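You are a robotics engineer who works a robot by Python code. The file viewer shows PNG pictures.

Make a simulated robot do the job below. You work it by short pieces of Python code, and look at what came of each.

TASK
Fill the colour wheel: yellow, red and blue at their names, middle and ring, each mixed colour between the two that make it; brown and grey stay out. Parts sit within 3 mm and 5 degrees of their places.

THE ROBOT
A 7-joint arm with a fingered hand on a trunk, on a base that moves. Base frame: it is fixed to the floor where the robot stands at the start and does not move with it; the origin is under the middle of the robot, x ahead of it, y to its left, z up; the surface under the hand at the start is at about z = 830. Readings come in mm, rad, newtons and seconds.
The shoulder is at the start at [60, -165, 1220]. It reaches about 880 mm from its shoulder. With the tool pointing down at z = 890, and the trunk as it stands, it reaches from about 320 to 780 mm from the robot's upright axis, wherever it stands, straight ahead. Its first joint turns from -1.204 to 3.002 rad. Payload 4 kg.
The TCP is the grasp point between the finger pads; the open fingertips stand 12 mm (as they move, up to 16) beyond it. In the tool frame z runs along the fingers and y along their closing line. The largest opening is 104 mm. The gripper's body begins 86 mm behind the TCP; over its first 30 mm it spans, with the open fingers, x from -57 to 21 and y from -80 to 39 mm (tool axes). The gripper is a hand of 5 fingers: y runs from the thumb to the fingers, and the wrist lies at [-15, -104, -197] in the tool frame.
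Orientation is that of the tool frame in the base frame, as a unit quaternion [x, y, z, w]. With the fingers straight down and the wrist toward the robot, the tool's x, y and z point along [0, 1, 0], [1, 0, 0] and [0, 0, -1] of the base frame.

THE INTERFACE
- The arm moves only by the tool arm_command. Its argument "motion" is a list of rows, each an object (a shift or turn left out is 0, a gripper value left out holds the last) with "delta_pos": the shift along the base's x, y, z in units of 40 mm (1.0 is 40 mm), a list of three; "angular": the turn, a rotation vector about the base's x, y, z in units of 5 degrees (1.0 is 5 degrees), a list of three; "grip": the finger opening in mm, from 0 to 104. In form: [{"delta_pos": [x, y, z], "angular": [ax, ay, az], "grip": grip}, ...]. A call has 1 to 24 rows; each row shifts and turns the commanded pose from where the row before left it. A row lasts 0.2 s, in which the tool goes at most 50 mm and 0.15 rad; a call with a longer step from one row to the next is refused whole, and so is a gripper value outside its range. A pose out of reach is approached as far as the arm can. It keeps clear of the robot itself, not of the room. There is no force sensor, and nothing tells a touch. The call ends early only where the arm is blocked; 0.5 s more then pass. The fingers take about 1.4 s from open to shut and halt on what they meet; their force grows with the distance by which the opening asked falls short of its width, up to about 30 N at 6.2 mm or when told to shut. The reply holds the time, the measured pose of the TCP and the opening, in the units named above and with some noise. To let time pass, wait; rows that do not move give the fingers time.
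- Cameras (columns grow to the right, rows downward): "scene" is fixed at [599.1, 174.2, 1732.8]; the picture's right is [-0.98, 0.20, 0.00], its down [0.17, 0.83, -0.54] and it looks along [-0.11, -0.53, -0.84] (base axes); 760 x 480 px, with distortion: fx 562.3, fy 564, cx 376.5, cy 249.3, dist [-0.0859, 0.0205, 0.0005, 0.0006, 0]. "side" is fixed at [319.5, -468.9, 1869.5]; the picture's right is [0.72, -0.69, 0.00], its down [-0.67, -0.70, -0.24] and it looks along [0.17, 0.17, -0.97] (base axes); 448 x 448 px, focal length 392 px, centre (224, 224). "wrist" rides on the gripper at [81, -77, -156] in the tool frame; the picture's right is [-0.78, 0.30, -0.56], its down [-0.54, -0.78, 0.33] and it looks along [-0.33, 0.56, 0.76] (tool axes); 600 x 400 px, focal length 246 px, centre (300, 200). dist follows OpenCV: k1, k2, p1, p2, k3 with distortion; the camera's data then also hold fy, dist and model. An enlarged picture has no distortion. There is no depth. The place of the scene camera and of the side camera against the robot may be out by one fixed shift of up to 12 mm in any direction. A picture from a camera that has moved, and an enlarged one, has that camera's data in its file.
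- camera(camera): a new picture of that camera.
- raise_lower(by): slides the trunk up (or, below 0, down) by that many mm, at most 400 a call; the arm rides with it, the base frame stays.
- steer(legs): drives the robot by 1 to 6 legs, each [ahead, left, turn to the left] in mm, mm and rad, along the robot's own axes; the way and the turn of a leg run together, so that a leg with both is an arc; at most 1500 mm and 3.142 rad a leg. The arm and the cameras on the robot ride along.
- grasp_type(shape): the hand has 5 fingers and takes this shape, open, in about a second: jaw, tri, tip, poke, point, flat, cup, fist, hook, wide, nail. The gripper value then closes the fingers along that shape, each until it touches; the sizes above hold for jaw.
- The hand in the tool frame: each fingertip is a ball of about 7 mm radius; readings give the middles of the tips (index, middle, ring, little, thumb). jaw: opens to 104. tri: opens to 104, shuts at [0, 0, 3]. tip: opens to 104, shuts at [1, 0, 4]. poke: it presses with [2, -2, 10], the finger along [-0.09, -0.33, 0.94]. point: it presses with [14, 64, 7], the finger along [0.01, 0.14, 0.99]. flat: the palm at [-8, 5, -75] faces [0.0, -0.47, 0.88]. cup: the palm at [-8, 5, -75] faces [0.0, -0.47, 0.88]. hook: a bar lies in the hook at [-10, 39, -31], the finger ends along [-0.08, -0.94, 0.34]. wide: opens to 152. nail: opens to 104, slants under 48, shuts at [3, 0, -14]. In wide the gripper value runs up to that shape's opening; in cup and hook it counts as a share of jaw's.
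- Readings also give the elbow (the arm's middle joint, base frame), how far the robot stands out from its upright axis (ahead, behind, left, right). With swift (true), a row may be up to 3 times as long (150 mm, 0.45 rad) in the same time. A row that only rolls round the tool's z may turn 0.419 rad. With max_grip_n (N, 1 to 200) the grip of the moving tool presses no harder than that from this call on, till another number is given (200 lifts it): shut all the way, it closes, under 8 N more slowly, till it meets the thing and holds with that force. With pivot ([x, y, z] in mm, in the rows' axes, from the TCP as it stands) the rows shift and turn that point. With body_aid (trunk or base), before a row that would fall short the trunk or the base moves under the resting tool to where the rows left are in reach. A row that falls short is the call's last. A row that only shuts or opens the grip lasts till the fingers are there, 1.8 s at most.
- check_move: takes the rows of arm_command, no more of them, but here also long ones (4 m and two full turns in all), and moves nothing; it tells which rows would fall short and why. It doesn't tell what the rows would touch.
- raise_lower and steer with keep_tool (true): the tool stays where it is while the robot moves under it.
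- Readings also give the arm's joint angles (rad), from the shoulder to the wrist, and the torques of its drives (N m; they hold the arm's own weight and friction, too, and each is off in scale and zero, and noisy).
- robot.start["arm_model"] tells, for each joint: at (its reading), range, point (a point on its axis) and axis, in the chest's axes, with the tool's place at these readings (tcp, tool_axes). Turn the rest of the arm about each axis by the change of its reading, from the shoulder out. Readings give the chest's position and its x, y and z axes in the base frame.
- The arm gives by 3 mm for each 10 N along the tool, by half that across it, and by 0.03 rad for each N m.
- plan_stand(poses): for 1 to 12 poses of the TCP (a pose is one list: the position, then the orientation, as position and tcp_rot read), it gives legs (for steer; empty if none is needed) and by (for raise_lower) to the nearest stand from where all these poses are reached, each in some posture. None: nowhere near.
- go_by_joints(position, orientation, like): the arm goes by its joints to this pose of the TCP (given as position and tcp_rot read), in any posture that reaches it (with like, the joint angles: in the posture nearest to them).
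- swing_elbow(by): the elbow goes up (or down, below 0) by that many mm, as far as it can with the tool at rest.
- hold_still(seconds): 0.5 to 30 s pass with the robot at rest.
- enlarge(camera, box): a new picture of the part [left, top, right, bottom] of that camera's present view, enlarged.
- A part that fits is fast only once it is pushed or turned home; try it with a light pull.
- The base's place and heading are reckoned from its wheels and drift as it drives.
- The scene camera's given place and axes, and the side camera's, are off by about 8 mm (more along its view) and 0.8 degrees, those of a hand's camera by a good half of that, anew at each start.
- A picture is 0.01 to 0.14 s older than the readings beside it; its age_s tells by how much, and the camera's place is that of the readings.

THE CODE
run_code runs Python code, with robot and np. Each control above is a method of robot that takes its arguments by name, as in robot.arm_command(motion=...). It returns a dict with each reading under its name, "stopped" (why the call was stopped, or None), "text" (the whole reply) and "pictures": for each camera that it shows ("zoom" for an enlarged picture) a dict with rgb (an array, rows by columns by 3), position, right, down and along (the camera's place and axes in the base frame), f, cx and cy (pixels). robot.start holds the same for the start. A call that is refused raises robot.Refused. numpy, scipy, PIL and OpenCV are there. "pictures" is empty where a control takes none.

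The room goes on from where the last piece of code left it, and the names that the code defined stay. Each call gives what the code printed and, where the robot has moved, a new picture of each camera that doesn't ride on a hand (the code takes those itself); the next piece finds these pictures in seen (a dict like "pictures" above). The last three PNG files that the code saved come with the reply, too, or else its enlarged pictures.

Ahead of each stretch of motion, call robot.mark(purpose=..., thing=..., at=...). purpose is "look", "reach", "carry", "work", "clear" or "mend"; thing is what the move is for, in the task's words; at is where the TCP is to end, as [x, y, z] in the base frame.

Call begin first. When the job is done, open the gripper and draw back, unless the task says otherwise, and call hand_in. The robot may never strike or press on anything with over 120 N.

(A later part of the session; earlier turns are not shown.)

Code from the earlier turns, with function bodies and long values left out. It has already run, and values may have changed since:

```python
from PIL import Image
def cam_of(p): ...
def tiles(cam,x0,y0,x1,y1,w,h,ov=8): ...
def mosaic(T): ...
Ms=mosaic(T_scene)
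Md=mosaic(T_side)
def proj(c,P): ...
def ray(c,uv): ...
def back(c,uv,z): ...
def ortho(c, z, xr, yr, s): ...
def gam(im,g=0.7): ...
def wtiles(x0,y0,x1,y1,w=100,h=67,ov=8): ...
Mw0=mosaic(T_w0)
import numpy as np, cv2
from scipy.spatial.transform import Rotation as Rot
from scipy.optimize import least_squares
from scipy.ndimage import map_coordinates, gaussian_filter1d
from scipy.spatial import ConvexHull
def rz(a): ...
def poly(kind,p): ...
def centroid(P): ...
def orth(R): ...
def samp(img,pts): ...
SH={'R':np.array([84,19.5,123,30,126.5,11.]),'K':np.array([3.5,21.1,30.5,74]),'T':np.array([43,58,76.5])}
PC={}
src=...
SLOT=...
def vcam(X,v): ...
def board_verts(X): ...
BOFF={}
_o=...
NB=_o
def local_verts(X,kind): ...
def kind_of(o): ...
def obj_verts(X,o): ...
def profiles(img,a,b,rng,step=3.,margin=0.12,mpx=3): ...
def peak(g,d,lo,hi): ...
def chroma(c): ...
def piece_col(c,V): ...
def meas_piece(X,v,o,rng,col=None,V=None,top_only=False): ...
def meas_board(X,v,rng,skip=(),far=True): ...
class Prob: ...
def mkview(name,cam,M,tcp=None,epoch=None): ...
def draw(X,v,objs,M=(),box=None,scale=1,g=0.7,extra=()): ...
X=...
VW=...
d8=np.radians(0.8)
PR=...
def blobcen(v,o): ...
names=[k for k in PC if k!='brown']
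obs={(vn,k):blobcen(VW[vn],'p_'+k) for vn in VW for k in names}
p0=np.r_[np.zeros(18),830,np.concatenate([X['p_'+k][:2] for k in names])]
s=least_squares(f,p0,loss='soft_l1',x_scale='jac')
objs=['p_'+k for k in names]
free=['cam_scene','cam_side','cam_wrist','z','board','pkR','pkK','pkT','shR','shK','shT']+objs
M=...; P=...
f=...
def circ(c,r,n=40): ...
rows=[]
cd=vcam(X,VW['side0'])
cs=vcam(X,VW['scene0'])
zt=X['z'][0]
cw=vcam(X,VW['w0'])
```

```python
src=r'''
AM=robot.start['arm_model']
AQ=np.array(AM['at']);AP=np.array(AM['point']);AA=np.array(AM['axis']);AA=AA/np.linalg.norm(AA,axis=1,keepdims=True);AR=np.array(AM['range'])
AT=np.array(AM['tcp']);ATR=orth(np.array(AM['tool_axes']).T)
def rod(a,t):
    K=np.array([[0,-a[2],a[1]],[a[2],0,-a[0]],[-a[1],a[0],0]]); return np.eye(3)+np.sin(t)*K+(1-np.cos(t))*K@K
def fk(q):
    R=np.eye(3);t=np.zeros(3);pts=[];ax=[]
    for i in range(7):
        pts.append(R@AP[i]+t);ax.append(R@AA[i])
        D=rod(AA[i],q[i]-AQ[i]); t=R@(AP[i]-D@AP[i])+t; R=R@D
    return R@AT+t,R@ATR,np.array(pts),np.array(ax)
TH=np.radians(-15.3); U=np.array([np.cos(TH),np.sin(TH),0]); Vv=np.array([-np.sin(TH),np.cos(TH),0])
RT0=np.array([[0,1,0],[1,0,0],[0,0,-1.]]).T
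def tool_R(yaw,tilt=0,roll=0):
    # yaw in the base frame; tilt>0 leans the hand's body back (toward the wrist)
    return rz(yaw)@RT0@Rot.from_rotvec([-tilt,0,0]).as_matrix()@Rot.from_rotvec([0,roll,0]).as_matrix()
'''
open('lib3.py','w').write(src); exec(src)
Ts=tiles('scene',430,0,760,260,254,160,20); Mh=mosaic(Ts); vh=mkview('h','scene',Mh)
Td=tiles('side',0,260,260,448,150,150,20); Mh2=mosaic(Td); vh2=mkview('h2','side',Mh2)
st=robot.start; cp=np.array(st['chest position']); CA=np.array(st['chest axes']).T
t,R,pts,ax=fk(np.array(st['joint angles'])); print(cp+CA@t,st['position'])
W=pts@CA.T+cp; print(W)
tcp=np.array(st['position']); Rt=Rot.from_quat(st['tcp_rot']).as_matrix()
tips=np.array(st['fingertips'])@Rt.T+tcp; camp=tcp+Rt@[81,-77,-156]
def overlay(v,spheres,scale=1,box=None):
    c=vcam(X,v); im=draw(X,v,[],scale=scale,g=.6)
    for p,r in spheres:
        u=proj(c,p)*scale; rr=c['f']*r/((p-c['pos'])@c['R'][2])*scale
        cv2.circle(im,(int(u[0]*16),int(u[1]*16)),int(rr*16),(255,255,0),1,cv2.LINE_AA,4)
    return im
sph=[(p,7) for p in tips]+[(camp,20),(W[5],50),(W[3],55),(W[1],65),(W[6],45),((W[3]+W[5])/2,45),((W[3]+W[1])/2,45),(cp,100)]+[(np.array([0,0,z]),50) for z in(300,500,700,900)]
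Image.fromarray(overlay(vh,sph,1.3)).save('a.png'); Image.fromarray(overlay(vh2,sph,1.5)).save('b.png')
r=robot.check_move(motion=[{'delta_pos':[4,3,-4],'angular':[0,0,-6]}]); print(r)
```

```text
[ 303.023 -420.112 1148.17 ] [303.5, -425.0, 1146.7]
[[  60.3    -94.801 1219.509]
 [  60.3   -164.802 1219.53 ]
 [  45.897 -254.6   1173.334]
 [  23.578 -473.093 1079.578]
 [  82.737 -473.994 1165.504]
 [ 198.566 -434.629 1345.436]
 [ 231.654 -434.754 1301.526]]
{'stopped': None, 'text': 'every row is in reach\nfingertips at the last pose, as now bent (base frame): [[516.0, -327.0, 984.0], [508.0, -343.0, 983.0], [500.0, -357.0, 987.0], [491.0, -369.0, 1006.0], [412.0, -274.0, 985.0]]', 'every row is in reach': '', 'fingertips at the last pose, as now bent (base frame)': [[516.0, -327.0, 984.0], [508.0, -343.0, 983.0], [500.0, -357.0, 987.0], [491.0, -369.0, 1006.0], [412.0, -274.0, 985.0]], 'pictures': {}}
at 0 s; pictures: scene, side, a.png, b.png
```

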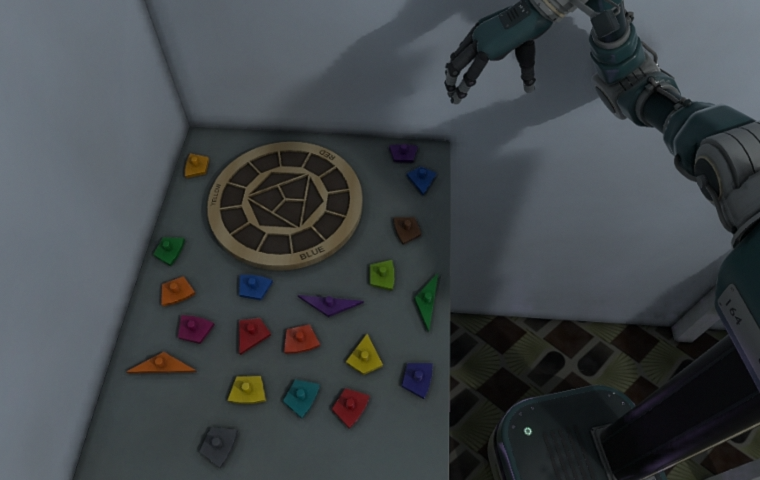

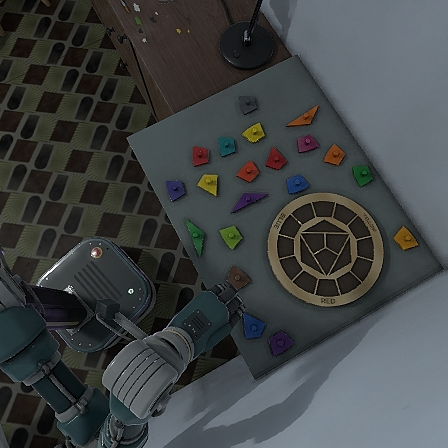

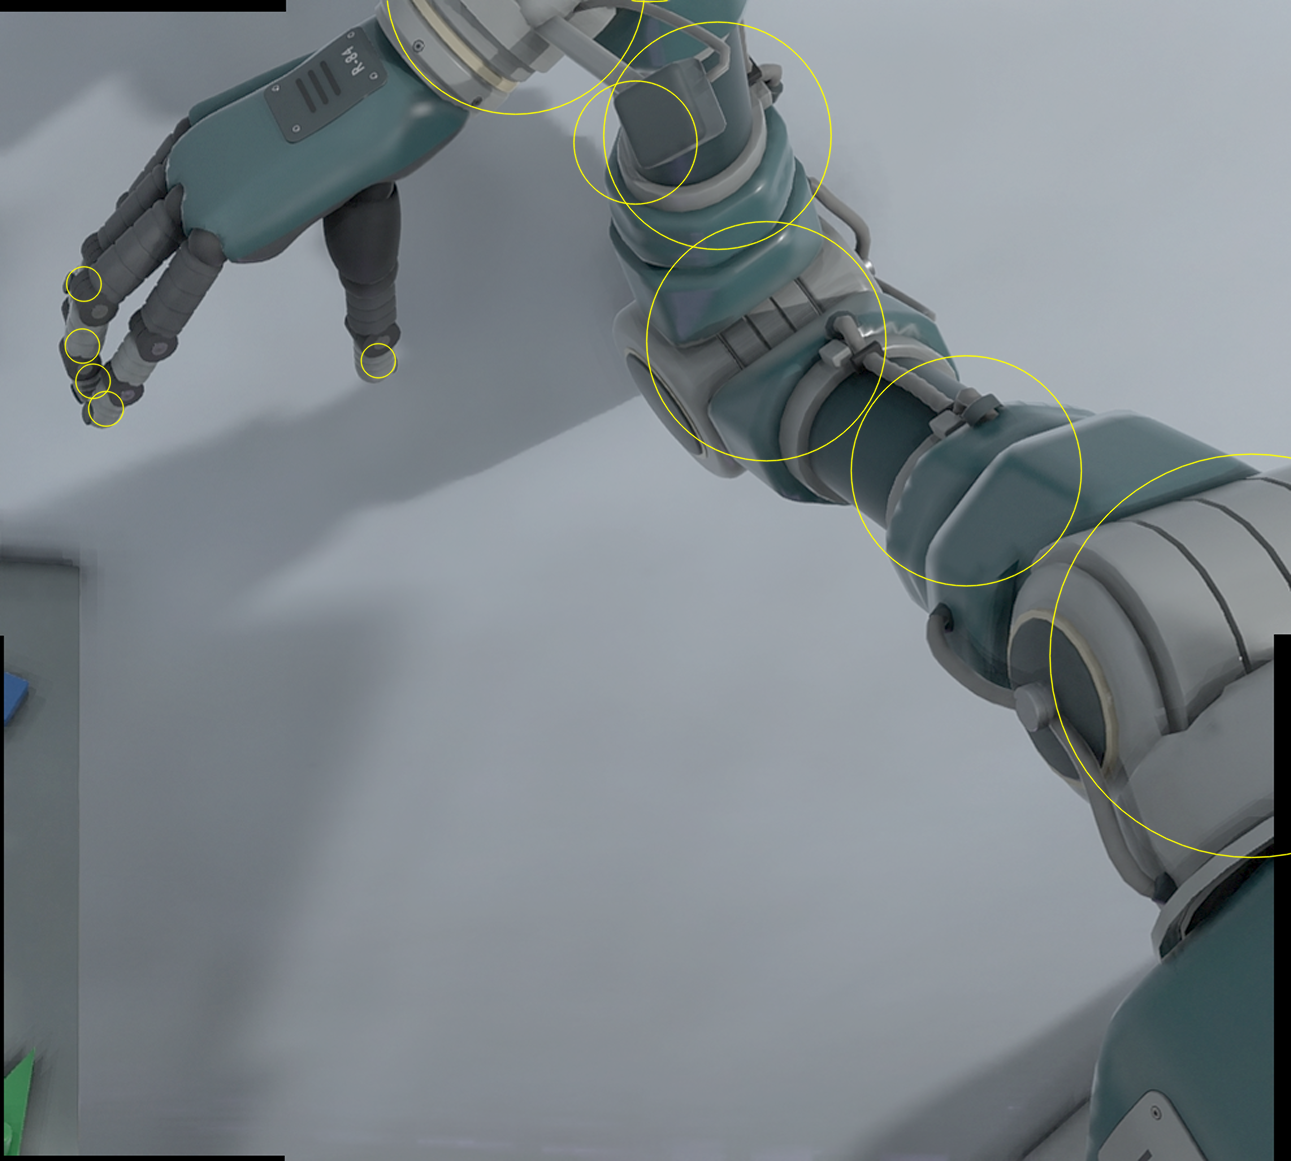

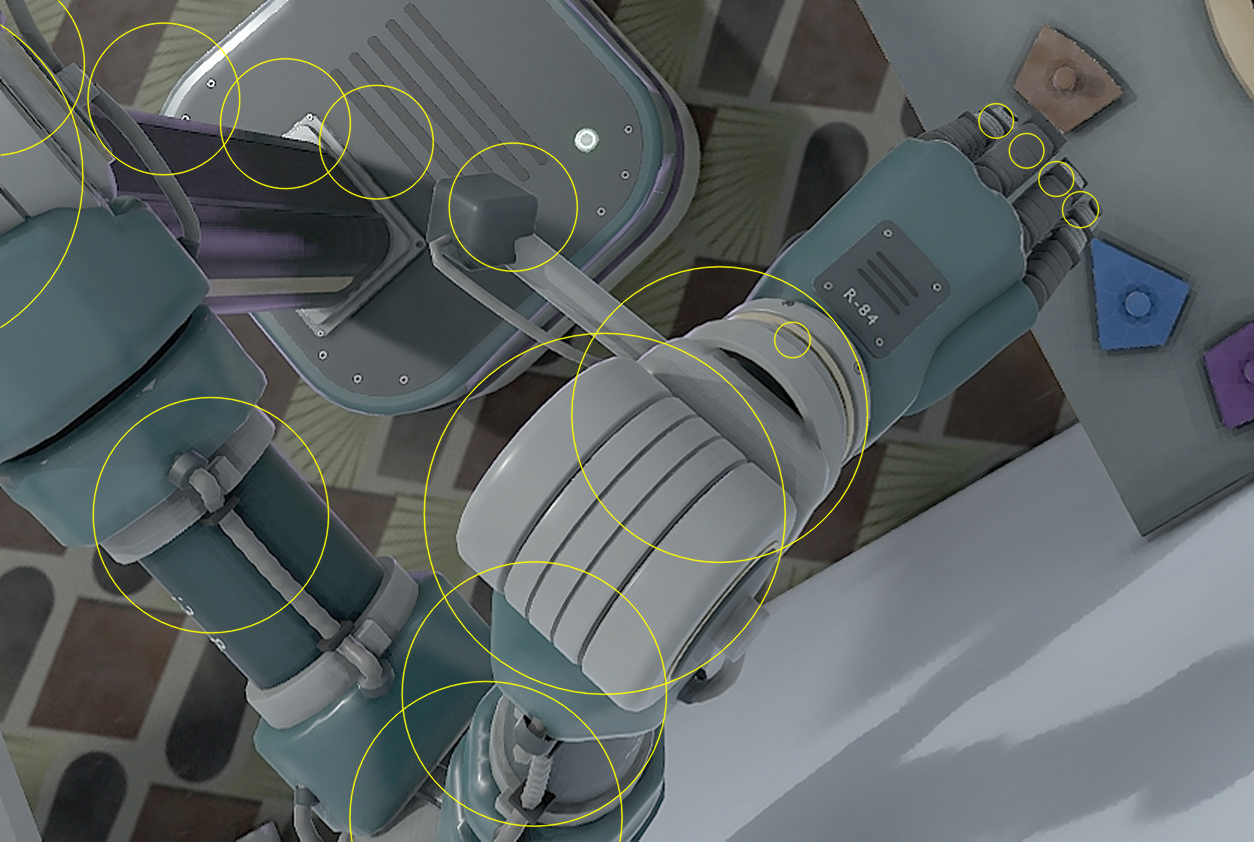

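```python
t0,R0_,p0_,a0_=fk(np.zeros(7)); print(t0,R0_,p0_,a0_,sep='\n')
print('wrist in tool',R0_.T@(p0_[5]-t0), 'axis7 in tool',R0_.T@a0_[6])
cs=vcam(X,VW['scene0'])
r=robot.enlarge(camera='scene',box=[600,220,760,480]); Image.fromarray(gam(r['pictures']['zoom']['rgb'],0.6)).save('a.png')
for d in ([4,3,-4,-36],[12,3,-7,0],[4,3,-4,30]):
    r=robot.check_move(motion=[{'delta_pos':d[:3],'angular':[0,0,d[3]]}]); print(r['text'])
```

```text
[  24.469 -148.654 -879.773]
[[-0.     0.799 -0.602]
 [ 1.    -0.002 -0.003]
 [-0.004 -0.601 -0.799]]
[[  59.4    -90.2      0.3  ]
 [  59.394 -160.2      0.599]
 [  59.432 -160.561 -101.405]
 [  79.549 -161.561 -339.356]
 [  59.59  -161.932 -441.753]
 [  59.694 -162.799 -659.331]
 [  59.707 -163.023 -714.312]]
[[ 0.    -1.     0.004]
 [-1.     0.    -0.   ]
 [ 0.001 -0.004 -1.   ]
 [ 0.    -1.     0.004]
 [ 0.    -0.004 -1.   ]
 [-0.    -1.     0.004]
 [ 0.    -0.004 -1.   ]]
wrist in tool [ -15.042 -104.421 -197.244] axis7 in tool [0.    0.602 0.799]
would fall short: row 1 (row 1: joint 2, 7 at its end (1 is at the shoulder); short by 48.0 mm and 0.593 rad; another posture of the arm reaches the last pose; with body_aid the robot looks for a place from which the rows are in reach)
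fingertips at the last pose, as now bent (base frame): [[405.0, -310.0, 984.0], [404.0, -293.0, 983.0], [404.0, -276.0, 987.0], [406.0, -261.0, 1006.0], [522.0, -304.0, 985.0]]
every row is in reach
fingertips at the last pose, as now bent (base frame): [[841.0, -298.0, 864.0], [842.0, -315.0, 863.0], [842.0, -332.0, 867.0], [840.0, -347.0, 886.0], [724.0, -304.0, 865.0]]
every row is in reach
fingertips at the last pose, as now bent (base frame): [[410.0, -280.0, 984.0], [417.0, -265.0, 983.0], [426.0, -250.0, 987.0], [435.0, -238.0, 1006.0], [514.0, -333.0, 985.0]]
at 0 s; pictures: scene, side, a.png
```

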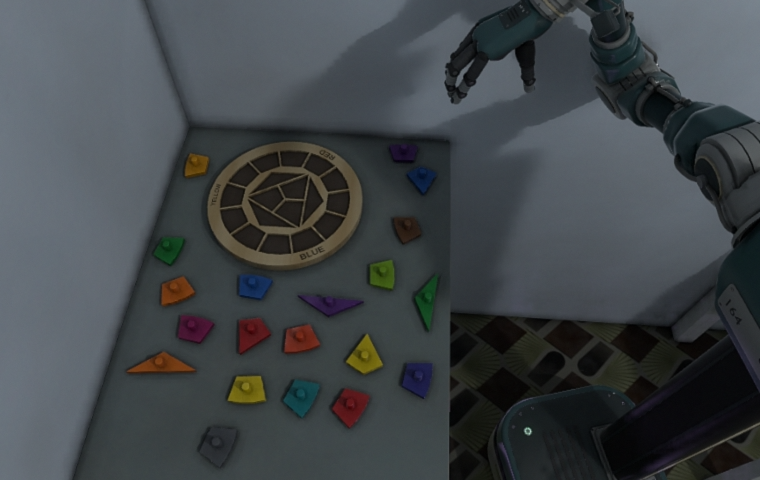

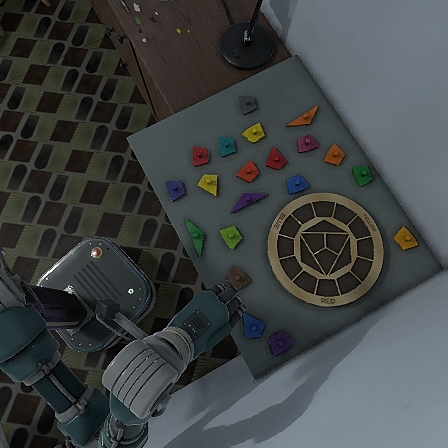

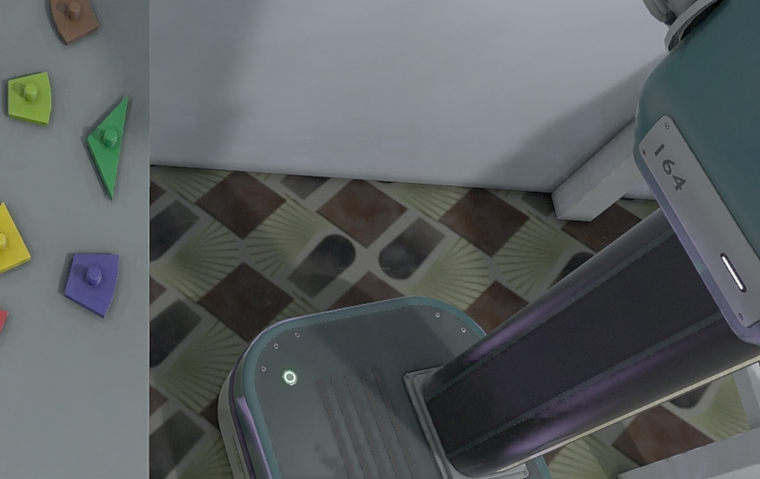

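```python
src=r'''
RTZ=np.array([[0,0.799,-0.602],[1,0,0],[0,-0.602,-0.799]]); RTZ=orth(RTZ)   # tool axes at q=0
WT=np.array([-15.04,-104.42,-197.24])
UF,VR=1008.,-527.
def Ry(a):
    a=np.asarray(a);c,s=np.cos(a),np.sin(a);o=np.ones_like(a);z=0*o
    return np.stack([np.stack([c,z,s],-1),np.stack([z,o,z],-1),np.stack([-s,z,c],-1)],-2)
_q4=np.linspace(0.13,2.6,400); _w=np.array([20,0,-340.])+Ry(-_q4)@np.array([-20,0,-320.]); _L=np.linalg.norm(_w,axis=1)
PHI=np.radians(np.arange(-180,180,6.))
def wrap(a): return (a+np.pi)%(2*np.pi)-np.pi
def ik(stand,p,R,phi=PHI,sg=-1):
    """stand=(x,y,heading,shoulder z). returns q[n,7], elbow[n,3], wrist"""
    B=rz(stand[2]); S=np.array([stand[0],stand[1],stand[3]])+B@np.array([60,-165.,0])
    Wp=p+R@WT; d=B.T@(Wp-S); L=np.linalg.norm(d)
    if L>_L[0] or L<_L[-1]: return None
    q4=np.interp(-L,-_L,_q4); R4=Ry(-q4); w=np.array([20,0,-340.])+R4@np.array([-20,0,-320.])
    a=w/np.linalg.norm(w); e=np.array([20,0,-340.]); b=e-a*(e@a); b/=np.linalg.norm(b); A=np.stack([a,b,np.cross(a,b)],1)
    dh=d/L; dn=np.array([0,0,-1.]); dn=dn-dh*(dn@dh); dn/=np.linalg.norm(dn); sd=np.cross(dn,dh)   # phi=0 elbow down, +90 elbow to the right
    bb=np.cos(phi)[:,None]*dn+np.sin(phi)[:,None]*sd
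    R123=np.stack([np.broadcast_to(dh,bb.shape),bb,np.cross(dh,bb)],2)@A.T
    x=np.arcsin(np.clip(-R123[:,1,2],-1,1)); y=np.arctan2(R123[:,0,2],R123[:,2,2]); z=np.arctan2(R123[:,1,0],R123[:,1,1])
    qa=np.stack([-y,-x,-z],1); qb=np.stack([-y+np.pi,wrap(np.pi+x),wrap(-z+np.pi)],1)
    for q in(qa,qb): q[:,0]=wrap(q[:,0]-0.9)+0.9
    mg=lambda q:np.minimum(q-AR[:3,0],AR[:3,1]-q).min(1)
    q3=np.where((mg(qa)>=mg(qb))[:,None],qa,qb)
    Mw=np.swapaxes(R123@R4,1,2)@(B.T@R@RTZ.T)
    be=np.arccos(np.clip(Mw[:,2,2],-1,1))*(-sg); s=-sg
    al=np.arctan2(s*Mw[:,1,2],s*Mw[:,0,2]); ga=np.arctan2(s*Mw[:,2,1],-s*Mw[:,2,0])
    q=np.c_[q3,np.full(len(phi),q4),-al,-be,-ga]
    return q,S+(R123@e)@B.T,Wp
def jm(q): return np.minimum(q-AR[:,0],AR[:,1]-q).min(-1)
HS=np.array([[6,22,3,8],[0,-22,3,8],[8,38,-35,10],[-11,42,-35,10],[12,30,-80,12],[-10,32,-80,12],[-46,28,-80,12],[-45,35,-45,9],[0,-45,-70,16],[-15,-30,-130,42],[-15,-71,-153,42],[-15,-104.4,-197,62],[85,-82,-163,24]],float)
def wall_clear(P,r): return np.minimum(UF-P@U,P@Vv-VR)-r
def hand_clear(p,R): return wall_clear(p+HS[:,:3]@R.T,HS[:,3]).min()
def uv2(u,v): return u*U+v*Vv
KOFF={'R':0.,'T':0.,'K':-3.0}
def knob_xy(k,pose): return np.array(pose[:2])+KOFF[SLOT[k][0]]*np.array([np.cos(pose[2]),np.sin(pose[2])])
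def slot_pose(X,k):
    kind,a=SLOT[k]; b=X['board']; th=b[2]+np.radians(a)
    # piece placed so that its play is the same on all sides
    Pk=poly(kind,X['pk'+kind]); L=local_verts(X,kind); L=L[:len(L)//2,:2]
    e=np.roll(Pk,-1,0)-Pk; ln=np.linalg.norm(e,axis=1); n=np.c_[e[:,1],-e[:,0]]/ln[:,None]
    gap=(((Pk+np.roll(Pk,-1,0))/2-(L+np.roll(L,-1,0))/2)*n).sum(1)
    s=np.linalg.lstsq(np.c_[n[:,0],np.ones(len(n))]*np.sqrt(ln)[:,None],gap*np.sqrt(ln),rcond=None)[0]
    return np.array([b[0]+s[0]*np.cos(th),b[1]+s[0]*np.sin(th),wrap(th)])
'''
open('lib4.py','w').write(src); exec(src)
q,E,Wp=ik((0,0,0,1219.6),tcp,Rt,np.radians(np.arange(0,120,1.)))
i=np.argmin(np.linalg.norm(q-st['joint angles'],axis=1)); print(i,q[i],E[i],st['elbow'])
YAW=np.radians(np.arange(-260,181,10.))
def feas(stand,xy,z=850,sgs=(-1,)):
    out=[]
    for y in YAW:
        R=tool_R(y+TH); p=np.array([xy[0],xy[1],z]); hc=hand_clear(p,R); best=-1
        for sg in sgs:
            r=ik(stand,p,R,sg=sg)
            if r is None: continue
            q,E,Wp=r; ok=(wall_clear(E,75)>15)&(E[:,2]>930)&(abs(PHI)<2.8)&(PHI>-0.2)
            m=np.where(ok,np.minimum(jm(q),(q[:,3]-0.35)),-1); best=max(best,m.max())
        out.append((best,hc))
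    return np.array(out)
def show(stand):
    print(' '*9+''.join(('%-5d'%d if d%50==0 else '') for d in range(-250,181,10)).rjust(45))
    for k in SLOT:
        for lab,pose in(('pick',X['p_'+k]),('put',slot_pose(X,k))):
            f=feas(stand,knob_xy(k,pose))
            print('%-3s %-4s'%(k,lab),''.join('#' if (a>.1 and b>8) else ('w' if a>.1 else ('.' if b>8 else ' ')) for a,b in f), round(np.degrees(wrap(slot_pose(X,k)[2]-X['p_'+k][2]))) if lab=='put' else '')
b=uv2(290,60); show((b[0],b[1],TH,1300))
```

```text
37 [-0.3    1.071  1.231  2.211  1.468 -1.917  0.173] [  23.099 -472.506 1077.901] [22.5, -476.0, 1082.1]
         -250 -200 -150 -100 -50  0    50   100  150  
Y   pick #############....############################ 
Y   put  ...         www###################.....       -96
YG  pick ############################################# 
YG  put  #...       ##########################...      -154
G   pick                  wwwwwwwwwwwwwww              
G   put  ########.....###############################. -108
BG  pick ################....######################### 
BG  put  ##########....############################### -69
B   pick ###########....############################## 
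B   put  ###########....############################## -144
BV  pick ######################.####......############ 
BV  put  ###########....############################## -18
V   pick wwwwww    ww#wwwwwwwwwwwwwwwwwwwwwwwwwwwww    
V   put  ##########....############################### -92
RV  pick ##w          www######################w       
RV  put  wwwww###....##################wwwwwwwwwww###. -51
R   pick ####################..####################### 
R   put  wwwwww   .##################wwwwwwwwwwwwww    88
RO  pick ################...########################## 
RO  put          ww#################wwwwwwww         w 162
O   pick                 www################w          
O   put           ..#################wwwww             -178
YO  pick                    wwwwwwww                   
YO  put             ..#################www             -34
Yk  pick ####################.######################## 
Yk  put  #######....################################.. 91
Bk  pick wwwwwwww ..#################wwwwwwwwwwwwwwww  
Bk  put  #########....################################ 25
Rk  pick ############....############################# 
Rk  put  #######.....######################w########.. 169
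Gt  pick ###################...........############### 
Gt  put  ########....################################. 67
Vt  pick #################.########################### 
Vt  put  #########....################################ 91
Ot  pick w                ww#################w         
Ot  put  w ........#####################wwwwww ....... 24
at 0 s; pictures: none, as the robot has not moved
```

```python
from scipy.ndimage import label
YW=np.radians(np.arange(-300,301,6.)); PH=np.radians(np.arange(-10,151,5.))
def region(stand,xy,z=850,sg=-1,mar=0.1,phimax=150):
    Q=np.full((len(YW),len(PH),7),np.nan); ok=np.zeros(Q.shape[:2],bool)
    for i,y in enumerate(YW):
        r=ik(stand,np.array([xy[0],xy[1],z]),tool_R(y+TH),PH,sg)
        if r is None: continue
        Q[i]=r[0]; ok[i]=(jm(r[0])>mar)&(wall_clear(r[1],75)>15)&(r[1][:,2]>930)&(r[0][:,3]>.45)&(PH<=np.radians(phimax))
    return Q,ok
for zs in(1220,1320,1400):
  stand=(b[0],b[1],TH,zs); print('shoulder',zs)
  for nm,xy in(('board',X['board'][:2]),('RO',X['p_RO'][:2])):
    Q,ok=region(stand,xy)
    for j in(6,10,14,20,26):
        print(nm,'phi %3d'%np.degrees(PH[j]).round(),''.join('#' if o else '.' for o in ok[:,j]))
    for i in range(15,86,10): print('   yaw',np.degrees(YW[i]).round(),Q[i,12].round(2),Q[i,20].round(2))
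```

```text
#...........................#################################...........................####
board phi  90 ##################.............###############################################.............##########
board phi 120 ###################.........############........#..........####################.........############.
   yaw -210.0 [ 0.74  0.73 -0.43  1.03  1.15 -2.2  -2.58] [ 1.12  0.95 -1.34  1.03  1.78 -1.86 -2.54]
   yaw -150.0 [ 0.64  0.68 -0.48  1.34  0.57 -2.32  2.71] [ 1.13  0.93 -1.41  1.34  1.29 -1.96  3.02]
   yaw -90.0 [ 0.31  0.74 -0.32  1.79  0.16 -2.    1.74] [ 0.96  1.12 -1.31  1.79  0.75 -1.75  2.26]
   yaw -30.0 [-0.07  0.76  0.09  1.97  0.37 -1.36  0.73] [ 0.17  1.31 -0.55  1.97  0.54 -1.09  1.29]
   yaw 30.0 [-0.04  0.81  0.24  1.7   1.18 -1.26 -0.61] [-0.03  1.31 -0.25  1.7   1.57 -0.74 -0.49]
   yaw 90.0 [ 0.42  0.85 -0.11  1.24  1.47 -1.77 -1.64] [ 0.83  1.19 -1.05  1.24  2.04 -1.37 -1.72]
   yaw 150.0 [ 0.74  0.73 -0.43  1.03  1.15 -2.2  -2.58] [ 1.12  0.95 -1.34  1.03  1.78 -1.86 -2.54]
   yaw 210.0 [ 0.64  0.68 -0.48  1.34  0.57 -2.32  2.71] [ 1.13  0.93 -1.41  1.34  1.29 -1.96  3.02]
RO phi  20 .....................................................................................................
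RO phi  40 ############..................................##########################.............................
RO phi  60 #################.............................###############################........................
RO phi  90 ############################..............##############################################.............
RO phi 120 ################################.........#############....##################################.........
   yaw -210.0 [ 0.62  0.56 -0.74  1.69  1.48 -1.96 -1.71] [ 1.21  0.76 -1.6   1.69  1.92 -1.43 -1.78]
   yaw -150.0 [ 0.73  0.4  -0.95  1.68  1.18 -2.36 -2.54] [ 1.27  0.53 -1.7   1.68  1.68 -1.84 -2.45]
   yaw -90.0 [ 0.66  0.42 -1.1   1.96  0.48 -2.44  2.62] [ 1.28  0.49 -1.8   1.96  1.17 -1.99  3.12]
   yaw -30.0 [ 0.43  0.63 -1.02  2.28  0.05 -1.93  1.55] [ 1.22  0.72 -1.87  2.28  0.49 -1.75  2.19]
   yaw 30.0 [ 0.07  0.75 -0.49  2.3   0.52 -1.26  0.32] [ 0.96  1.1  -1.56  2.3   0.47 -0.93  0.96]
   yaw 90.0 [ 0.29  0.71 -0.46  1.99  1.31 -1.44 -0.89] [ 1.03  1.06 -1.47  1.99  1.64 -0.85 -0.83]
   yaw 150.0 [ 0.62  0.56 -0.74  1.69  1.48 -1.96 -1.71] [ 1.21  0.76 -1.6   1.69  1.92 -1.43 -1.78]
   yaw 210.0 [ 0.73  0.4  -0.95  1.68  1.18 -2.36 -2.54] [ 1.27  0.53 -1.7   1.68  1.68 -1.84 -2.45]
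shoulder 1320
board phi  20 #######.........................###################################.........................#########
board phi  40 ##########.......................#####################################.......................########
board phi  60 ##############..................##########################################..................#########
board phi  90 ##################........####################################################........###############
board phi 120 ##################..........##################################################..........#############
   yaw -210.0 [ 0.73  0.62 -0.48  0.74  1.   -1.99 -2.78] [ 0.97  0.77 -1.29  0.74  1.67 -1.74 -2.71]
   yaw -150.0 [ 0.58  0.59 -0.52  1.11  0.47 -2.08  2.68] [ 0.95  0.8  -1.36  1.11  1.17 -1.8   2.95]
   yaw -90.0 [ 0.24  0.66 -0.38  1.59  0.07 -1.76  1.81] [ 0.76  0.99 -1.28  1.59  0.61 -1.59  2.29]
   yaw -30.0 [-0.11  0.66 -0.    1.76  0.24 -1.1   0.74] [ 0.18  1.15 -0.71  1.76  0.34 -0.94  1.36]
   yaw 30.0 [-0.04  0.71  0.14  1.49  1.15 -1.08 -0.8 ] [ 0.1   1.16 -0.5   1.49  1.57 -0.61 -0.66]
   yaw 90.0 [ 0.42  0.75 -0.17  1.    1.38 -1.64 -1.85] [ 0.7   1.01 -1.02  1.    2.   -1.3  -1.89]
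   yaw 150.0 [ 0.73  0.62 -0.48  0.74  1.   -1.99 -2.78] [ 0.97  0.77 -1.29  0.74  1.67 -1.74 -2.71]
   yaw 210.0 [ 0.58  0.59 -0.52  1.11  0.47 -2.08  2.68] [ 0.95  0.8  -1.36  1.11  1.17 -1.8   2.95]
RO phi  20 ##########...............................#############################...............................
RO phi  40 ###############...........................#################################..........................
RO phi  60 ####################......................######################################.....................
RO phi  90 ###############################.......#####################################################.......###
RO phi 120 ################################..........##################################################.........
   yaw -210.0 [ 0.53  0.5  -0.79  1.49  1.31 -1.82 -1.92] [ 1.03  0.67 -1.61  1.49  1.82 -1.34 -1.92]
   yaw -150.0 [ 0.63  0.36 -1.01  1.47  0.95 -2.17 -2.74] [ 1.11  0.45 -1.74  1.47  1.53 -1.72 -2.57]
   yaw -90.0 [ 0.55  0.41 -1.17  1.75  0.34 -2.18  2.6 ] [ 1.11  0.43 -1.88  1.75  0.99 -1.84  3.07]
   yaw -30.0 [ 0.31  0.63 -1.1   2.05 -0.09 -1.66  1.62] [ 1.04  0.66 -1.94  2.05  0.29 -1.6   2.23]
   yaw 30.0 [-0.03  0.69 -0.57  2.07  0.4  -0.98  0.26] [ 0.74  0.99 -1.56  2.07  0.23 -0.78  1.02]
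   yaw 90.0 [ 0.19  0.64 -0.52  1.78  1.22 -1.29 -1.1 ] [ 0.82  0.95 -1.45  1.78  1.59 -0.74 -0.99]
   yaw 150.0 [ 0.53  0.5  -0.79  1.49  1.31 -1.82 -1.92] [ 1.03  0.67 -1.61  1.49  1.82 -1.34 -1.92]
   yaw 210.0 [ 0.63  0.36 -1.01  1.47  0.95 -2.17 -2.74] [ 1.11  0.45 -1.74  1.47  1.53 -1.72 -2.57]
shoulder 1400
board phi  20 ########.............###############################################.............####################
board phi  40 ########.............###############################################.............####################
board phi  60 ########..............##############################################..............###################
board phi  90 ########................############################################................#################
board phi 120 ########.................###########################################.................################
   yaw -210.0 [nan nan nan nan nan nan nan] [nan nan nan nan nan nan nan]
   yaw -150.0 [ 0.61  0.48 -0.57  0.8   0.42 -1.83  2.65] [ 0.86  0.63 -1.36  0.8   1.1  -1.64  2.85]
   yaw -90.0 [ 0.24  0.58 -0.44  1.35  0.01 -1.56  1.87] [ 0.66  0.85 -1.28  1.35  0.52 -1.44  2.3 ]
   yaw -30.0 [-0.08  0.59 -0.09  1.53  0.15 -0.89  0.77] [ 0.21  1.01 -0.83  1.53  0.21 -0.8   1.42]
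   yaw 30.0 [ 0.02  0.64  0.05  1.25  1.19 -0.94 -0.98] [ 0.19  1.01 -0.66  1.25  1.69 -0.53 -0.91]
   yaw 90.0 [ 0.53  0.65 -0.27  0.64  1.34 -1.51 -2.09] [ 0.7   0.81 -1.06  0.64  2.01 -1.29 -2.11]
   yaw 150.0 [nan nan nan nan nan nan nan] [nan nan nan nan nan nan nan]
   yaw 210.0 [ 0.61  0.48 -0.57  0.8   0.42 -1.83  2.65] [ 0.86  0.63 -1.36  0.8   1.1  -1.64  2.85]
RO phi  20 ##############.......................#####################################.......................####
RO phi  40 ###################...................#########################################...................###
RO phi  60 ##########################..........##################################################..........#####
RO phi  90 #############################........####################################################........####
RO phi 120 ##############################............##..############################################...........
   yaw -210.0 [ 0.5   0.42 -0.83  1.25  1.21 -1.69 -2.1 ] [ 0.91  0.56 -1.61  1.25  1.78 -1.28 -2.07]
   yaw -150.0 [ 0.58  0.29 -1.05  1.23  0.82 -1.99 -2.87] [ 0.98  0.35 -1.77  1.23  1.44 -1.62 -2.69]
   yaw -90.0 [ 0.49  0.36 -1.22  1.52  0.27 -1.97  2.6 ] [ 0.99  0.35 -1.92  1.52  0.88 -1.7   3.02]
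   yaw -30.0 [ 0.26  0.58 -1.15  1.82 -0.17 -1.46  1.7 ] [ 0.9   0.59 -1.96  1.82  0.18 -1.46  2.27]
   yaw 30.0 [-0.04  0.63 -0.64  1.83  0.34 -0.77  0.22] [ 0.61  0.88 -1.56  1.83  0.07 -0.64  1.09]
   yaw 90.0 [ 0.18  0.57 -0.58  1.55  1.21 -1.16 -1.28] [ 0.7   0.83 -1.45  1.55  1.64 -0.66 -1.19]
   yaw 150.0 [ 0.5   0.42 -0.83  1.25  1.21 -1.69 -2.1 ] [ 0.91  0.56 -1.61  1.25  1.78 -1.28 -2.07]
   yaw 210.0 [ 0.58  0.29 -1.05  1.23  0.82 -1.99 -2.87] [ 0.98  0.35 -1.77  1.23  1.44 -1.62 -2.69]
at 0 s; pictures: none, as the robot has not moved
```

```python
PHs=np.radians([25,40,55,70.])
def pose_score(stand,xy,psi,z=850,tilt=0):
    R=tool_R(psi+TH,tilt); p=np.array([xy[0],xy[1],z]); r=ik(stand,p,R,PHs)
    if r is None: return -1,None
    q,E,Wp=r; m=np.minimum(jm(q),q[:,3]-0.3); m=np.where(wall_clear(E,75)>10,m,-1)
    loc=rz(stand[2]).T@(Wp-[stand[0],stand[1],0])
    body=np.hypot(max(loc[0]-100,0),max(abs(loc[1])-150,0))
    m=np.minimum(m,(body-70)/150)
    i=np.argsort(m)[-2]; return m[i],q[i]
PS=np.radians(np.arange(-200,171,10.))
def hcl(xy,psi,tilt=0): return hand_clear(np.array([xy[0],xy[1],850]),tool_R(psi+TH,tilt))
CAND={}
for k in SLOT:
    a=knob_xy(k,X['p_'+k]); sp=slot_pose(X,k); bb=knob_xy(k,sp); d=wrap(sp[2]-X['p_'+k][2])
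    hp=np.array([hcl(a,p) for p in PS]); thr=min(15,hp.max()-4); L=[]
    for p,h in zip(PS,hp):
        for dd in (d,d-np.sign(d)*2*np.pi):
            if abs(dd)>np.radians(215) or h<thr or hcl(bb,p+dd)<15 or not(-3.8<p+dd<3): continue
            L.append((p,dd))
    CAND[k]=(a,bb,L)
    if hp.max()<20: print(k,[(round(np.degrees(p)),round(h)) for p,h in zip(PS,hp) if h>-15])
def stand_score(stand):
    out={}
    for k,(a,bb,L) in CAND.items():
        best=(-1,0,0)
        for p,dd in L:
            m1,q1=pose_score(stand,a,p)
            if m1<=best[0]: continue
            m2,q2=pose_score(stand,bb,p+dd)
            if m2<=best[0]: continue
            if abs(q2[6]-q1[6]+dd)>2.8: continue
            best=(min(m1,m2),round(np.degrees(p)),round(np.degrees(p+dd)))
        out[k]=best
    return out
import time,itertools; t=time.time(); RES=[]
for u,v,h,zs in itertools.product((240,290,330),(0,60,120),(-15,0,15),(1320,1370,1410)):
    b=uv2(u,v); o=stand_score((b[0],b[1],TH+np.radians(h),zs)); s=sorted((x[0],k) for k,x in o.items() if k!='V')
    RES.append((s[0][0]+.5*s[1][0]+.3*s[2][0],(u,v,h,zs),[(round(a,2),k) for a,k in s[:4]],o['V']))
    if time.time()-t>100: print('cut');break
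RES.sort(key=lambda x:-x[0])
for r in RES[:14]: print(r[1:])
```

```text
G [(-60, -9), (-50, 7), (-40, 4), (-30, 1), (-20, 0), (-10, -1), (0, -4), (10, -5), (20, -9), (30, -14), (80, -14)]
V [(-150, -8), (-140, 8), (-130, 5), (-120, 2), (-110, 1), (-100, 0), (-90, -3), (-80, -4), (-70, -8), (-60, -13), (-10, -13)]
YO [(-60, -9), (-50, 7), (-40, 4), (-30, 1), (-20, -1), (-10, -2), (0, -4), (10, -5), (20, -9), (30, -14)]
((330, 0, 0, 1410), [(np.float64(-0.06), 'R'), (np.float64(0.06), 'G'), (np.float64(0.22), 'Gt'), (np.float64(0.22), 'Yk')], (-1, 0, 0))
((290, 0, 15, 1410), [(np.float64(-0.07), 'R'), (np.float64(0.08), 'G'), (np.float64(0.17), 'Yk'), (np.float64(0.26), 'Gt')], (-1, 0, 0))
((330, 60, 0, 1410), [(np.float64(-0.07), 'R'), (np.float64(0.06), 'Yk'), (np.float64(0.12), 'G'), (np.float64(0.17), 'YO')], (-1, 0, 0))
((330, 120, 15, 1410), [(np.float64(-0.05), 'R'), (np.float64(0.0), 'YO'), (np.float64(0.05), 'Yk'), (np.float64(0.16), 'G')], (-1, 0, 0))
((330, 120, 0, 1370), [(np.float64(-0.09), 'R'), (np.float64(0.06), 'Yk'), (np.float64(0.08), 'YO'), (np.float64(0.09), 'G')], (-1, 0, 0))
((290, 60, 15, 1410), [(np.float64(-0.07), 'R'), (np.float64(-0.02), 'YO'), (np.float64(0.14), 'G'), (np.float64(0.17), 'Yk')], (-1, 0, 0))
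((240, 0, 15, 1370), [(np.float64(-0.12), 'R'), (np.float64(0.1), 'YO'), (np.float64(0.1), 'G'), (np.float64(0.26), 'Gt')], (-1, 0, 0))
((290, 60, 15, 1370), [(np.float64(-0.1), 'R'), (np.float64(0.05), 'G'), (np.float64(0.11), 'Yk'), (np.float64(0.2), 'Gt')], (-1, 0, 0))
((330, 60, 0, 1370), [(np.float64(-0.12), 'R'), (np.float64(0.02), 'G'), (np.float64(0.13), 'Yk'), (np.float64(0.23), 'Gt')], (-1, 0, 0))
((290, 0, -15, 1320), [(np.float64(-0.16), 'R'), (np.float64(0.08), 'G'), (np.float64(0.15), 'YO'), (np.float64(0.21), 'Yk')], (-1, 0, 0))
((290, 60, 0, 1370), [(np.float64(-0.12), 'R'), (np.float64(-0.12), 'YO'), (np.float64(0.13), 'G'), (np.float64(0.16), 'Yk')], (-1, 0, 0))
((240, 0, 15, 1320), [(np.float64(-0.19), 'R'), (np.float64(-0.02), 'G'), (np.float64(0.19), 'Gt'), (np.float64(0.28), 'O')], (-1, 0, 0))
((290, 60, 0, 1320), [(np.float64(-0.2), 'R'), (np.float64(-0.02), 'G'), (np.float64(0.21), 'Yk'), (np.float64(0.21), 'Gt')], (-1, 0, 0))
((240, 0, 0, 1320), [(np.float64(-0.16), 'R'), (np.float64(-0.05), 'YO'), (np.float64(0.11), 'G'), (np.float64(0.2), 'Gt')], (-1, 0, 0))
at 0 s; pictures: none, as the robot has not moved
```

```python
robot.mark(purpose='reach',thing='first colour piece',at=[303.5,-425.0,1146.7])
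r=robot.grasp_type(shape='tri'); print(r['text'])
z=robot.enlarge(camera='scene',box=[420,0,600,114])['pictures']['zoom']; Image.fromarray(gam(z['rgb'],.6)).save('a.png')
z=robot.camera(camera='wrist')['pictures']['wrist']; Image.fromarray(cv2.resize(gam(z['rgb'],.6),None,fx=1.5,fy=1.5)).save('b.png')
```

```text
time: 0.9
position: [303.2, -425.1, 1147.2]
tcp_rot: [0.707, 0.707, 0.0, -0.001]
gripper_width: 101.9
shape: tri
fingertips: [[9.4, 58.5, 3.1], [-8.9, 58.2, 4.3], [-25.3, -7.1, -52.9], [-36.9, -7.4, -55.0], [-0.2, -58.6, 2.1]]
joint angles: [-0.302, 1.079, 1.234, 2.224, 1.477, -1.918, 0.192]
joint torques: [3.06, 19.76, 3.72, 0.0, -0.24, 0.64, 0.02]
elbow: [22.5, -473.8, 1079.0]
trunk travel left (down, up): [-715.0, 195.0]
robot x, y, heading: [-0.2, 1.3, -0.001]
stands out: [379.0, 240.0, 240.0, 543.0]
chest position: [0.9, -4.7, 1219.6]
chest axes: [[1.0, 0.0, -0.0005], [0.0, 1.0, 0.004], [0.0005, -0.004, 1.0]]
at 1 s; pictures: scene, side, a.png, b.png
```

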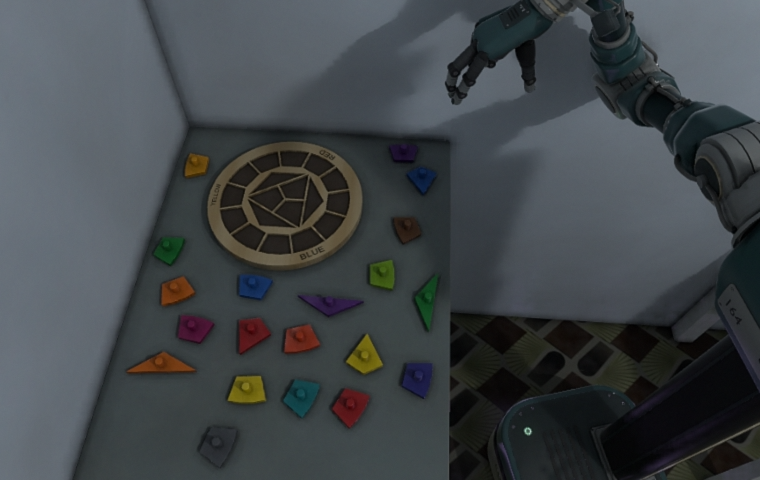

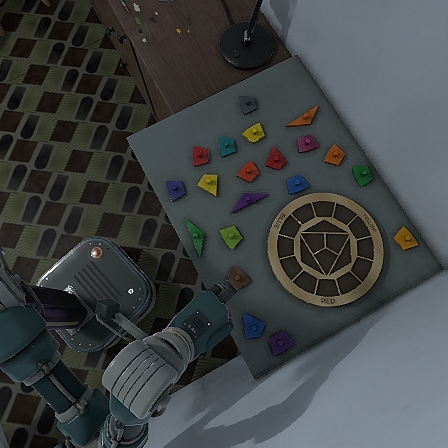

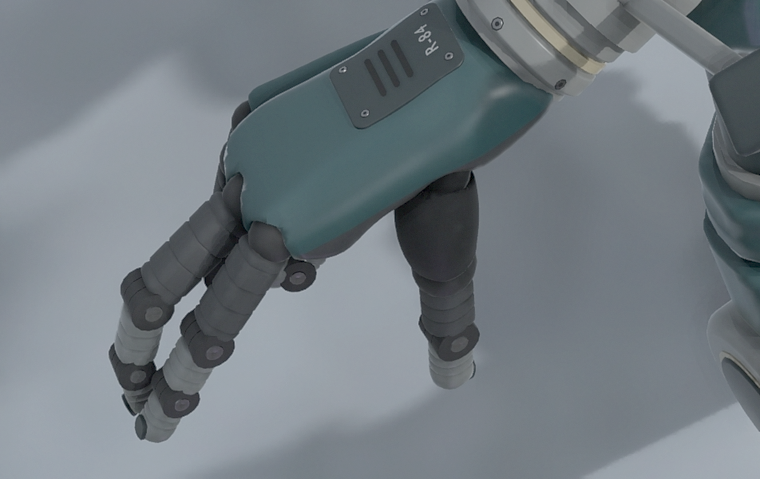

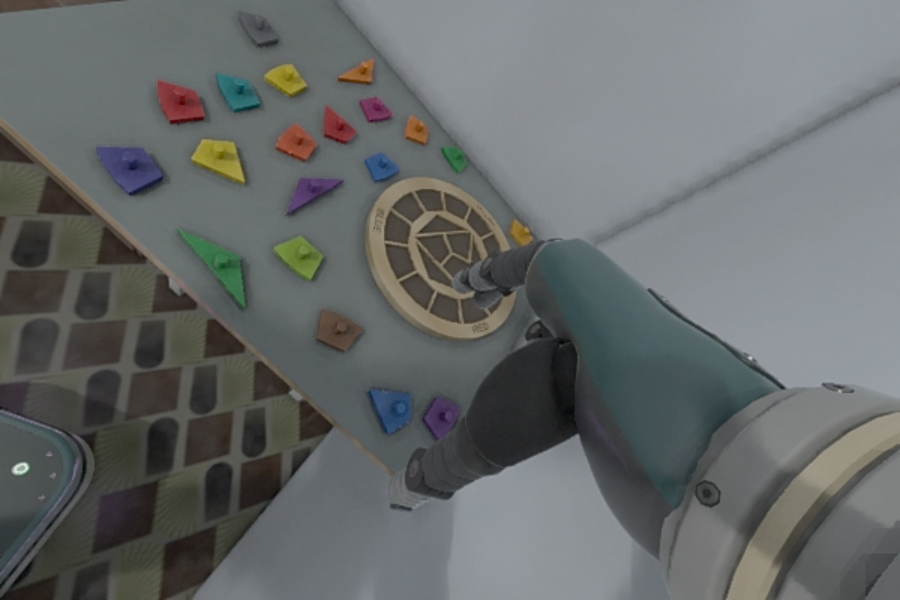

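```python
HS=np.array([[9,22,3,8],[-9,22,3,8],[0,-22,3,8],[12,40,-38,9],[-9,45,-38,9],[12,25,-80,13],[-8,29,-80,13],[-28,27,-80,12],[-46,18,-82,12],[-28,25,-42,9],[-42,18,-50,9],[0,-45,-70,16],[-15,-30,-130,42],[-15,-71,-153,42],[-15,-104.4,-197,62],[88,-85,-167,24]],float)
PHs=np.radians([30,45,60,75.])
CAND={}
for k in SLOT:
    a=knob_xy(k,X['p_'+k]); sp=slot_pose(X,k); bb=knob_xy(k,sp); d=wrap(sp[2]-X['p_'+k][2])
    tl=np.radians(12) if k in('G','V','YO') else 0
    hp=np.array([hcl(a,p,tl) for p in PS]); thr=min(15,hp.max()-7); L=[]
    for p,h in zip(PS,hp):
        for dd in (d,d-np.sign(d)*2*np.pi):
            if abs(dd)>np.radians(280) or h<thr or hcl(bb,p+dd,tl)<15 or not(-3.8<p+dd<3): continue
            L.append((p,dd))
    CAND[k]=(a,bb,L,tl)
    if tl: print(k,[(round(np.degrees(p)),round(h)) for p,h in zip(PS,hp) if h>-5])
from functools import lru_cache
def stand_score(stand):
    out={}
    for k,(a,bb,L,tl) in CAND.items():
        best=(-1,0,0)
        for p,dd in L:
            pen=max(0,abs(dd)-3.5)*.1
            m1,q1=pose_score(stand,a,p,tilt=tl)
            if m1-pen<=best[0]: continue
            m2,q2=pose_score(stand,bb,p+dd,tilt=tl)
            if m2-pen<=best[0]: continue
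            if abs(q2[6]-q1[6]+dd)>2.8: continue
            best=(min(m1,m2)-pen,round(np.degrees(p)),round(np.degrees(p+dd)))
        out[k]=best
    return out
t=time.time(); ALL={}
for u,v,h,zs in itertools.product((150,220,290),(0,80,160,240),(0,15),(1340,1405)):
    b=uv2(u,v); ALL[(u,v,h,zs)]=stand_score((b[0],b[1],TH+np.radians(h),zs))
    if time.time()-t>150: print('cut');break
print(' '*22+''.join('%5s'%k for k in SLOT))
for s,o in ALL.items(): print('%-22s'%str(s)+''.join('%5d'%(100*o[k][0]) if o[k][0]>-1 else '    -' for k in SLOT))
```

```text
G [(-60, 7), (-50, 10), (-40, 7), (-30, 6), (-20, 6), (-10, 5), (0, 3), (10, 2), (20, 2), (30, 3), (40, 6), (50, 0), (60, -4)]
V [(-150, 8), (-140, 11), (-130, 8), (-120, 7), (-110, 7), (-100, 6), (-90, 4), (-80, 3), (-70, 3), (-60, 4), (-50, 7), (-40, 1), (-30, -3)]
YO [(-60, 7), (-50, 10), (-40, 7), (-30, 6), (-20, 5), (-10, 5), (0, 3), (10, 2)]
                          Y   YG    G   BG    B   BV    V   RV    R   RO    O   YO   Yk   Bk   Rk   Gt   Vt   Ot
(150, 0, 0, 1340)        35   47    -   81   32   66    1   33   21   56    -    -   20   65   35   34   55    -
(150, 0, 0, 1405)         -   19    -   74   38   76    -    -   19   19    -    -   17   74    -   41   52    -
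(150, 0, 15, 1340)       62   62    -  101   43   57   -6   68   20   59    -    -   29   53   38   23   60   24
(150, 0, 15, 1405)       30   50    -   97   41   71   12   38   36   52    -    -   26   58   37   32   56    -
(150, 80, 0, 1340)       -2   35    -   95   35   59   10   42   19   42    -    -   11   71   20   35   48    -
(150, 80, 0, 1405)        -    -    -   81   41   65    -    -   16    -    -    -   11   75    -   40   46    -
(150, 80, 15, 1340)      41   49    -  100   42   53    1   72   28   50    -    -   21   65   45   30   55   39
(150, 80, 15, 1405)       -   34    -   97   41   64    9   44   22   37    -    -   18   64   19   34   47    -
(150, 160, 0, 1340)       -    7    -   90   37   53    -   42   -2    2    -    -    0   78    -   38   35    -
(150, 160, 0, 1405)       -    -    -   68   25   61    -    -    2    -    -    -   -5   55    -   28   33    -
(150, 160, 15, 1340)      -   36    -   95   45   50   18   70    4   25    -    -    4   70   40   34   47   27
(150, 160, 15, 1405)      -    -    -   83   43   53    -   42    2    -    -    -    9   67    -   45   42    -
(150, 240, 0, 1340)       -    -    -   73   37   48    -   33    -    -    -    -    -   53    -   26   27    -
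(150, 240, 0, 1405)       -    -    -   46    -   58    -    -    -    -    -    -    -   13    -    -   26    -
(150, 240, 15, 1340)      -    -    -   83   42   45    -   62   -9    -    -    -   -3   67    -   38   28    -
(150, 240, 15, 1405)      -    -    -   63   21   45    -   30    -    -    -    -    -   36    -   12   29    -
(220, 0, 0, 1340)        78   65   22   87   56   53  -10   74   15   57    -  -14   31   51   45    9   54   47
(220, 0, 0, 1405)        58   65    -   84   51   68    3   57   32   71    -    -   29   64   41   11   67    0
(220, 0, 15, 1340)       99   60   25   87   57   46  -10   69   14   57   34   39   37   40   49   25   45   78
(220, 0, 15, 1405)       77   70   22   99   60   62    2   79   32   71    -    -   34   49   56   11   63   51
(220, 80, 0, 1340)       67   62   27   96   55   49   -4   86   22   63    -    -   22   63   52   21   53   59
(220, 80, 0, 1405)       37   52    -   97   52   66   14   64   33   53    -    -   21   68   50   21   59   25
(220, 80, 15, 1340)      84   53   16   86   61   40   -6   76   22   61   11    -   33   57   53   16   45   83
(220, 80, 15, 1405)      59   62   24  100   61   58    7   82   34   61    -    -   26   58   61   21   65   58
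(220, 160, 0, 1340)      41   48   -1   90   50   49    4   88   22   43    -    -   18   73   56   28   52   54
(220, 160, 0, 1405)       -   38    -   95   48   59   18   64   18   27    -    -   16   75   36   37   45   16
(220, 160, 15, 1340)     60   48   30   83   63   42    2   82   26   49    -    -   20   61   57   25   49   72
(220, 160, 15, 1405)     27   50    -   93   58   49   23   85   23   39    -    -   19   66   56   35   51   44
(220, 240, 0, 1340)       -   29    -   90   44   48   23   82   -1   -5    -    -    4   83   34   36   39   30
(220, 240, 0, 1405)       -    -    -   82   48   49    -   57   -5    -    -    -    1   63    -   43   36    -
(220, 240, 15, 1340)     17   40   -5   81   55   39   22   91    3   16    -    -   10   70   52   35   44   46
(220, 240, 15, 1405)      -   24    -   87   54   38    -   68   -4    -    -    -   10   73   20   44   41   -4
(290, 0, 0, 1340)        88   55   25   82   52   42  -10   72    9   58   29   64   23   39   52   22   39   66
(290, 0, 0, 1405)        82   72   33   87   68   57    0   76   27   69   27   31   22   47   60   14   55   58
(290, 0, 15, 1340)       95   49   24   78   44   35  -11   60   13   58   33   78   14   32   52   19   32   83
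(290, 0, 15, 1405)      100   58   40   90   64   45    2   64   30   71   44   54   21   39   62   26   42   86
(290, 80, 0, 1340)       97   55   32   81   57   37  -10   78   23   56   39   40   13   53   52   28   39   80
(290, 80, 0, 1405)       79   68   26   97   71   49    6   87   33   74    8    -   28   57   65   22   59   68
(290, 80, 15, 1340)      88   39   41   71   51   30   -8   67   24   58   48   59   17   47   51   16   33   83
(290, 80, 15, 1405)      91   49   39   83   70   38    2   71   35   72   40   22   26   49   67   15   47   86
(290, 160, 0, 1340)      82   52   19   78   60   37   -5   84   24   62    5    -   23   65   52   19   41   76
(290, 160, 0, 1405)      57   59   32   92   63   54   13   94   36   53    -    -   27   73   69   22   62   68
(290, 160, 15, 1340)     84   39   43   67   62   32   -3   71   25   58   39   18   12   56   54   18   36   81
(290, 160, 15, 1405)     71   50   34   82   71   42   14   77   37   58    -    -   27   62   66   20   57   74
(290, 240, 0, 1340)      53   52   34   74   62   42   12   93   13   41    -    -   24   73   60   31   49   63
(290, 240, 0, 1405)      14   42    -   88   58   45   33   86   11   15    -    -   21   78   53   46   48   43
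(290, 240, 15, 1340)     66   42   31   70   65   27   14   80   17   42    -    -   25   64   56   30   45   59
(290, 240, 15, 1405)     35   45   31   79   66   33   33   85   15   24    -    -   25   73   60   36   53   51
at 1 s; pictures: none, as the robot has not moved
```

```python
cd=vcam(X,VW['side0'])
for z in(600,650,700,750,800):
    P=back(cd,np.array([[618,22],[190,228],[65,0],[128,238],[10,52],[160,258]])/.6,z); print(z,np.c_[P@U,P@Vv].round(0).tolist())
z=robot.enlarge(camera='side',box=[0,0,200,200])['pictures']['zoom']; Image.fromarray(cv2.resize(gam(z['rgb'],.6),None,fx=2,fy=2,interpolation=cv2.INTER_CUBIC)).save('a.png')
for s in((220,160,15,1405),(290,80,15,1405),(290,0,15,1405)): print(s,{k:(round(float(v[0]),2),v[1],v[2]) for k,v in ALL[s].items()})
```

```text
600 [[1111.0, 352.0], [616.0, 354.0], [621.0, 651.0], [557.0, 374.0], [544.0, 622.0], [575.0, 339.0]]
650 [[1084.0, 323.0], [609.0, 326.0], [613.0, 610.0], [552.0, 345.0], [540.0, 583.0], [570.0, 311.0]]
700 [[1057.0, 295.0], [602.0, 297.0], [606.0, 570.0], [548.0, 315.0], [536.0, 544.0], [564.0, 283.0]]
750 [[1031.0, 267.0], [595.0, 269.0], [599.0, 530.0], [543.0, 286.0], [531.0, 505.0], [559.0, 255.0]]
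800 [[1004.0, 238.0], [588.0, 240.0], [591.0, 490.0], [538.0, 257.0], [527.0, 466.0], [553.0, 228.0]]
(220, 160, 15, 1405) {'Y': (0.27, 60, -36), 'YG': (0.5, 90, -64), 'G': (-1.0, 0, 0), 'BG': (0.94, 80, 11), 'B': (0.59, 60, -84), 'BV': (0.5, 90, 72), 'V': (0.23, -50, -142), 'RV': (0.85, -20, -71), 'R': (0.23, 160, -112), 'RO': (0.39, 130, -68), 'O': (-1.0, 0, 0), 'YO': (-1.0, 0, 0), 'Yk': (0.19, -70, 21), 'Bk': (0.67, -10, 15), 'Rk': (0.57, 90, -101), 'Gt': (0.36, -90, -23), 'Vt': (0.51, -60, 31), 'Ot': (0.45, -50, -26)}
(290, 80, 15, 1405) {'Y': (0.91, 70, -26), 'YG': (0.49, 100, -54), 'G': (0.4, 30, -78), 'BG': (0.84, 110, 41), 'B': (0.71, 90, -54), 'BV': (0.38, 120, 102), 'V': (0.03, -150, 118), 'RV': (0.71, 70, 19), 'R': (0.36, 160, -112), 'RO': (0.72, 110, -88), 'O': (0.4, 60, -118), 'YO': (0.22, -40, -74), 'Yk': (0.27, 160, -109), 'Bk': (0.5, 10, 35), 'Rk': (0.67, 110, -81), 'Gt': (0.15, 50, 117), 'Vt': (0.47, 0, 91), 'Ot': (0.87, -20, 4)}
(290, 0, 15, 1405) {'Y': (1.0, 80, -16), 'YG': (0.59, 110, -44), 'G': (0.4, 40, -68), 'BG': (0.9, 120, 51), 'B': (0.65, 100, -44), 'BV': (0.45, 130, 112), 'V': (0.03, -140, 128), 'RV': (0.65, -20, -71), 'R': (0.31, 170, -102), 'RO': (0.71, 120, -78), 'O': (0.44, 70, -108), 'YO': (0.55, -30, -64), 'Yk': (0.21, 170, -99), 'Bk': (0.4, -110, -85), 'Rk': (0.63, 120, -71), 'Gt': (0.27, 80, 147), 'Vt': (0.43, -40, 51), 'Ot': (0.87, 10, 34)}
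at 1 s; pictures: a.png
```

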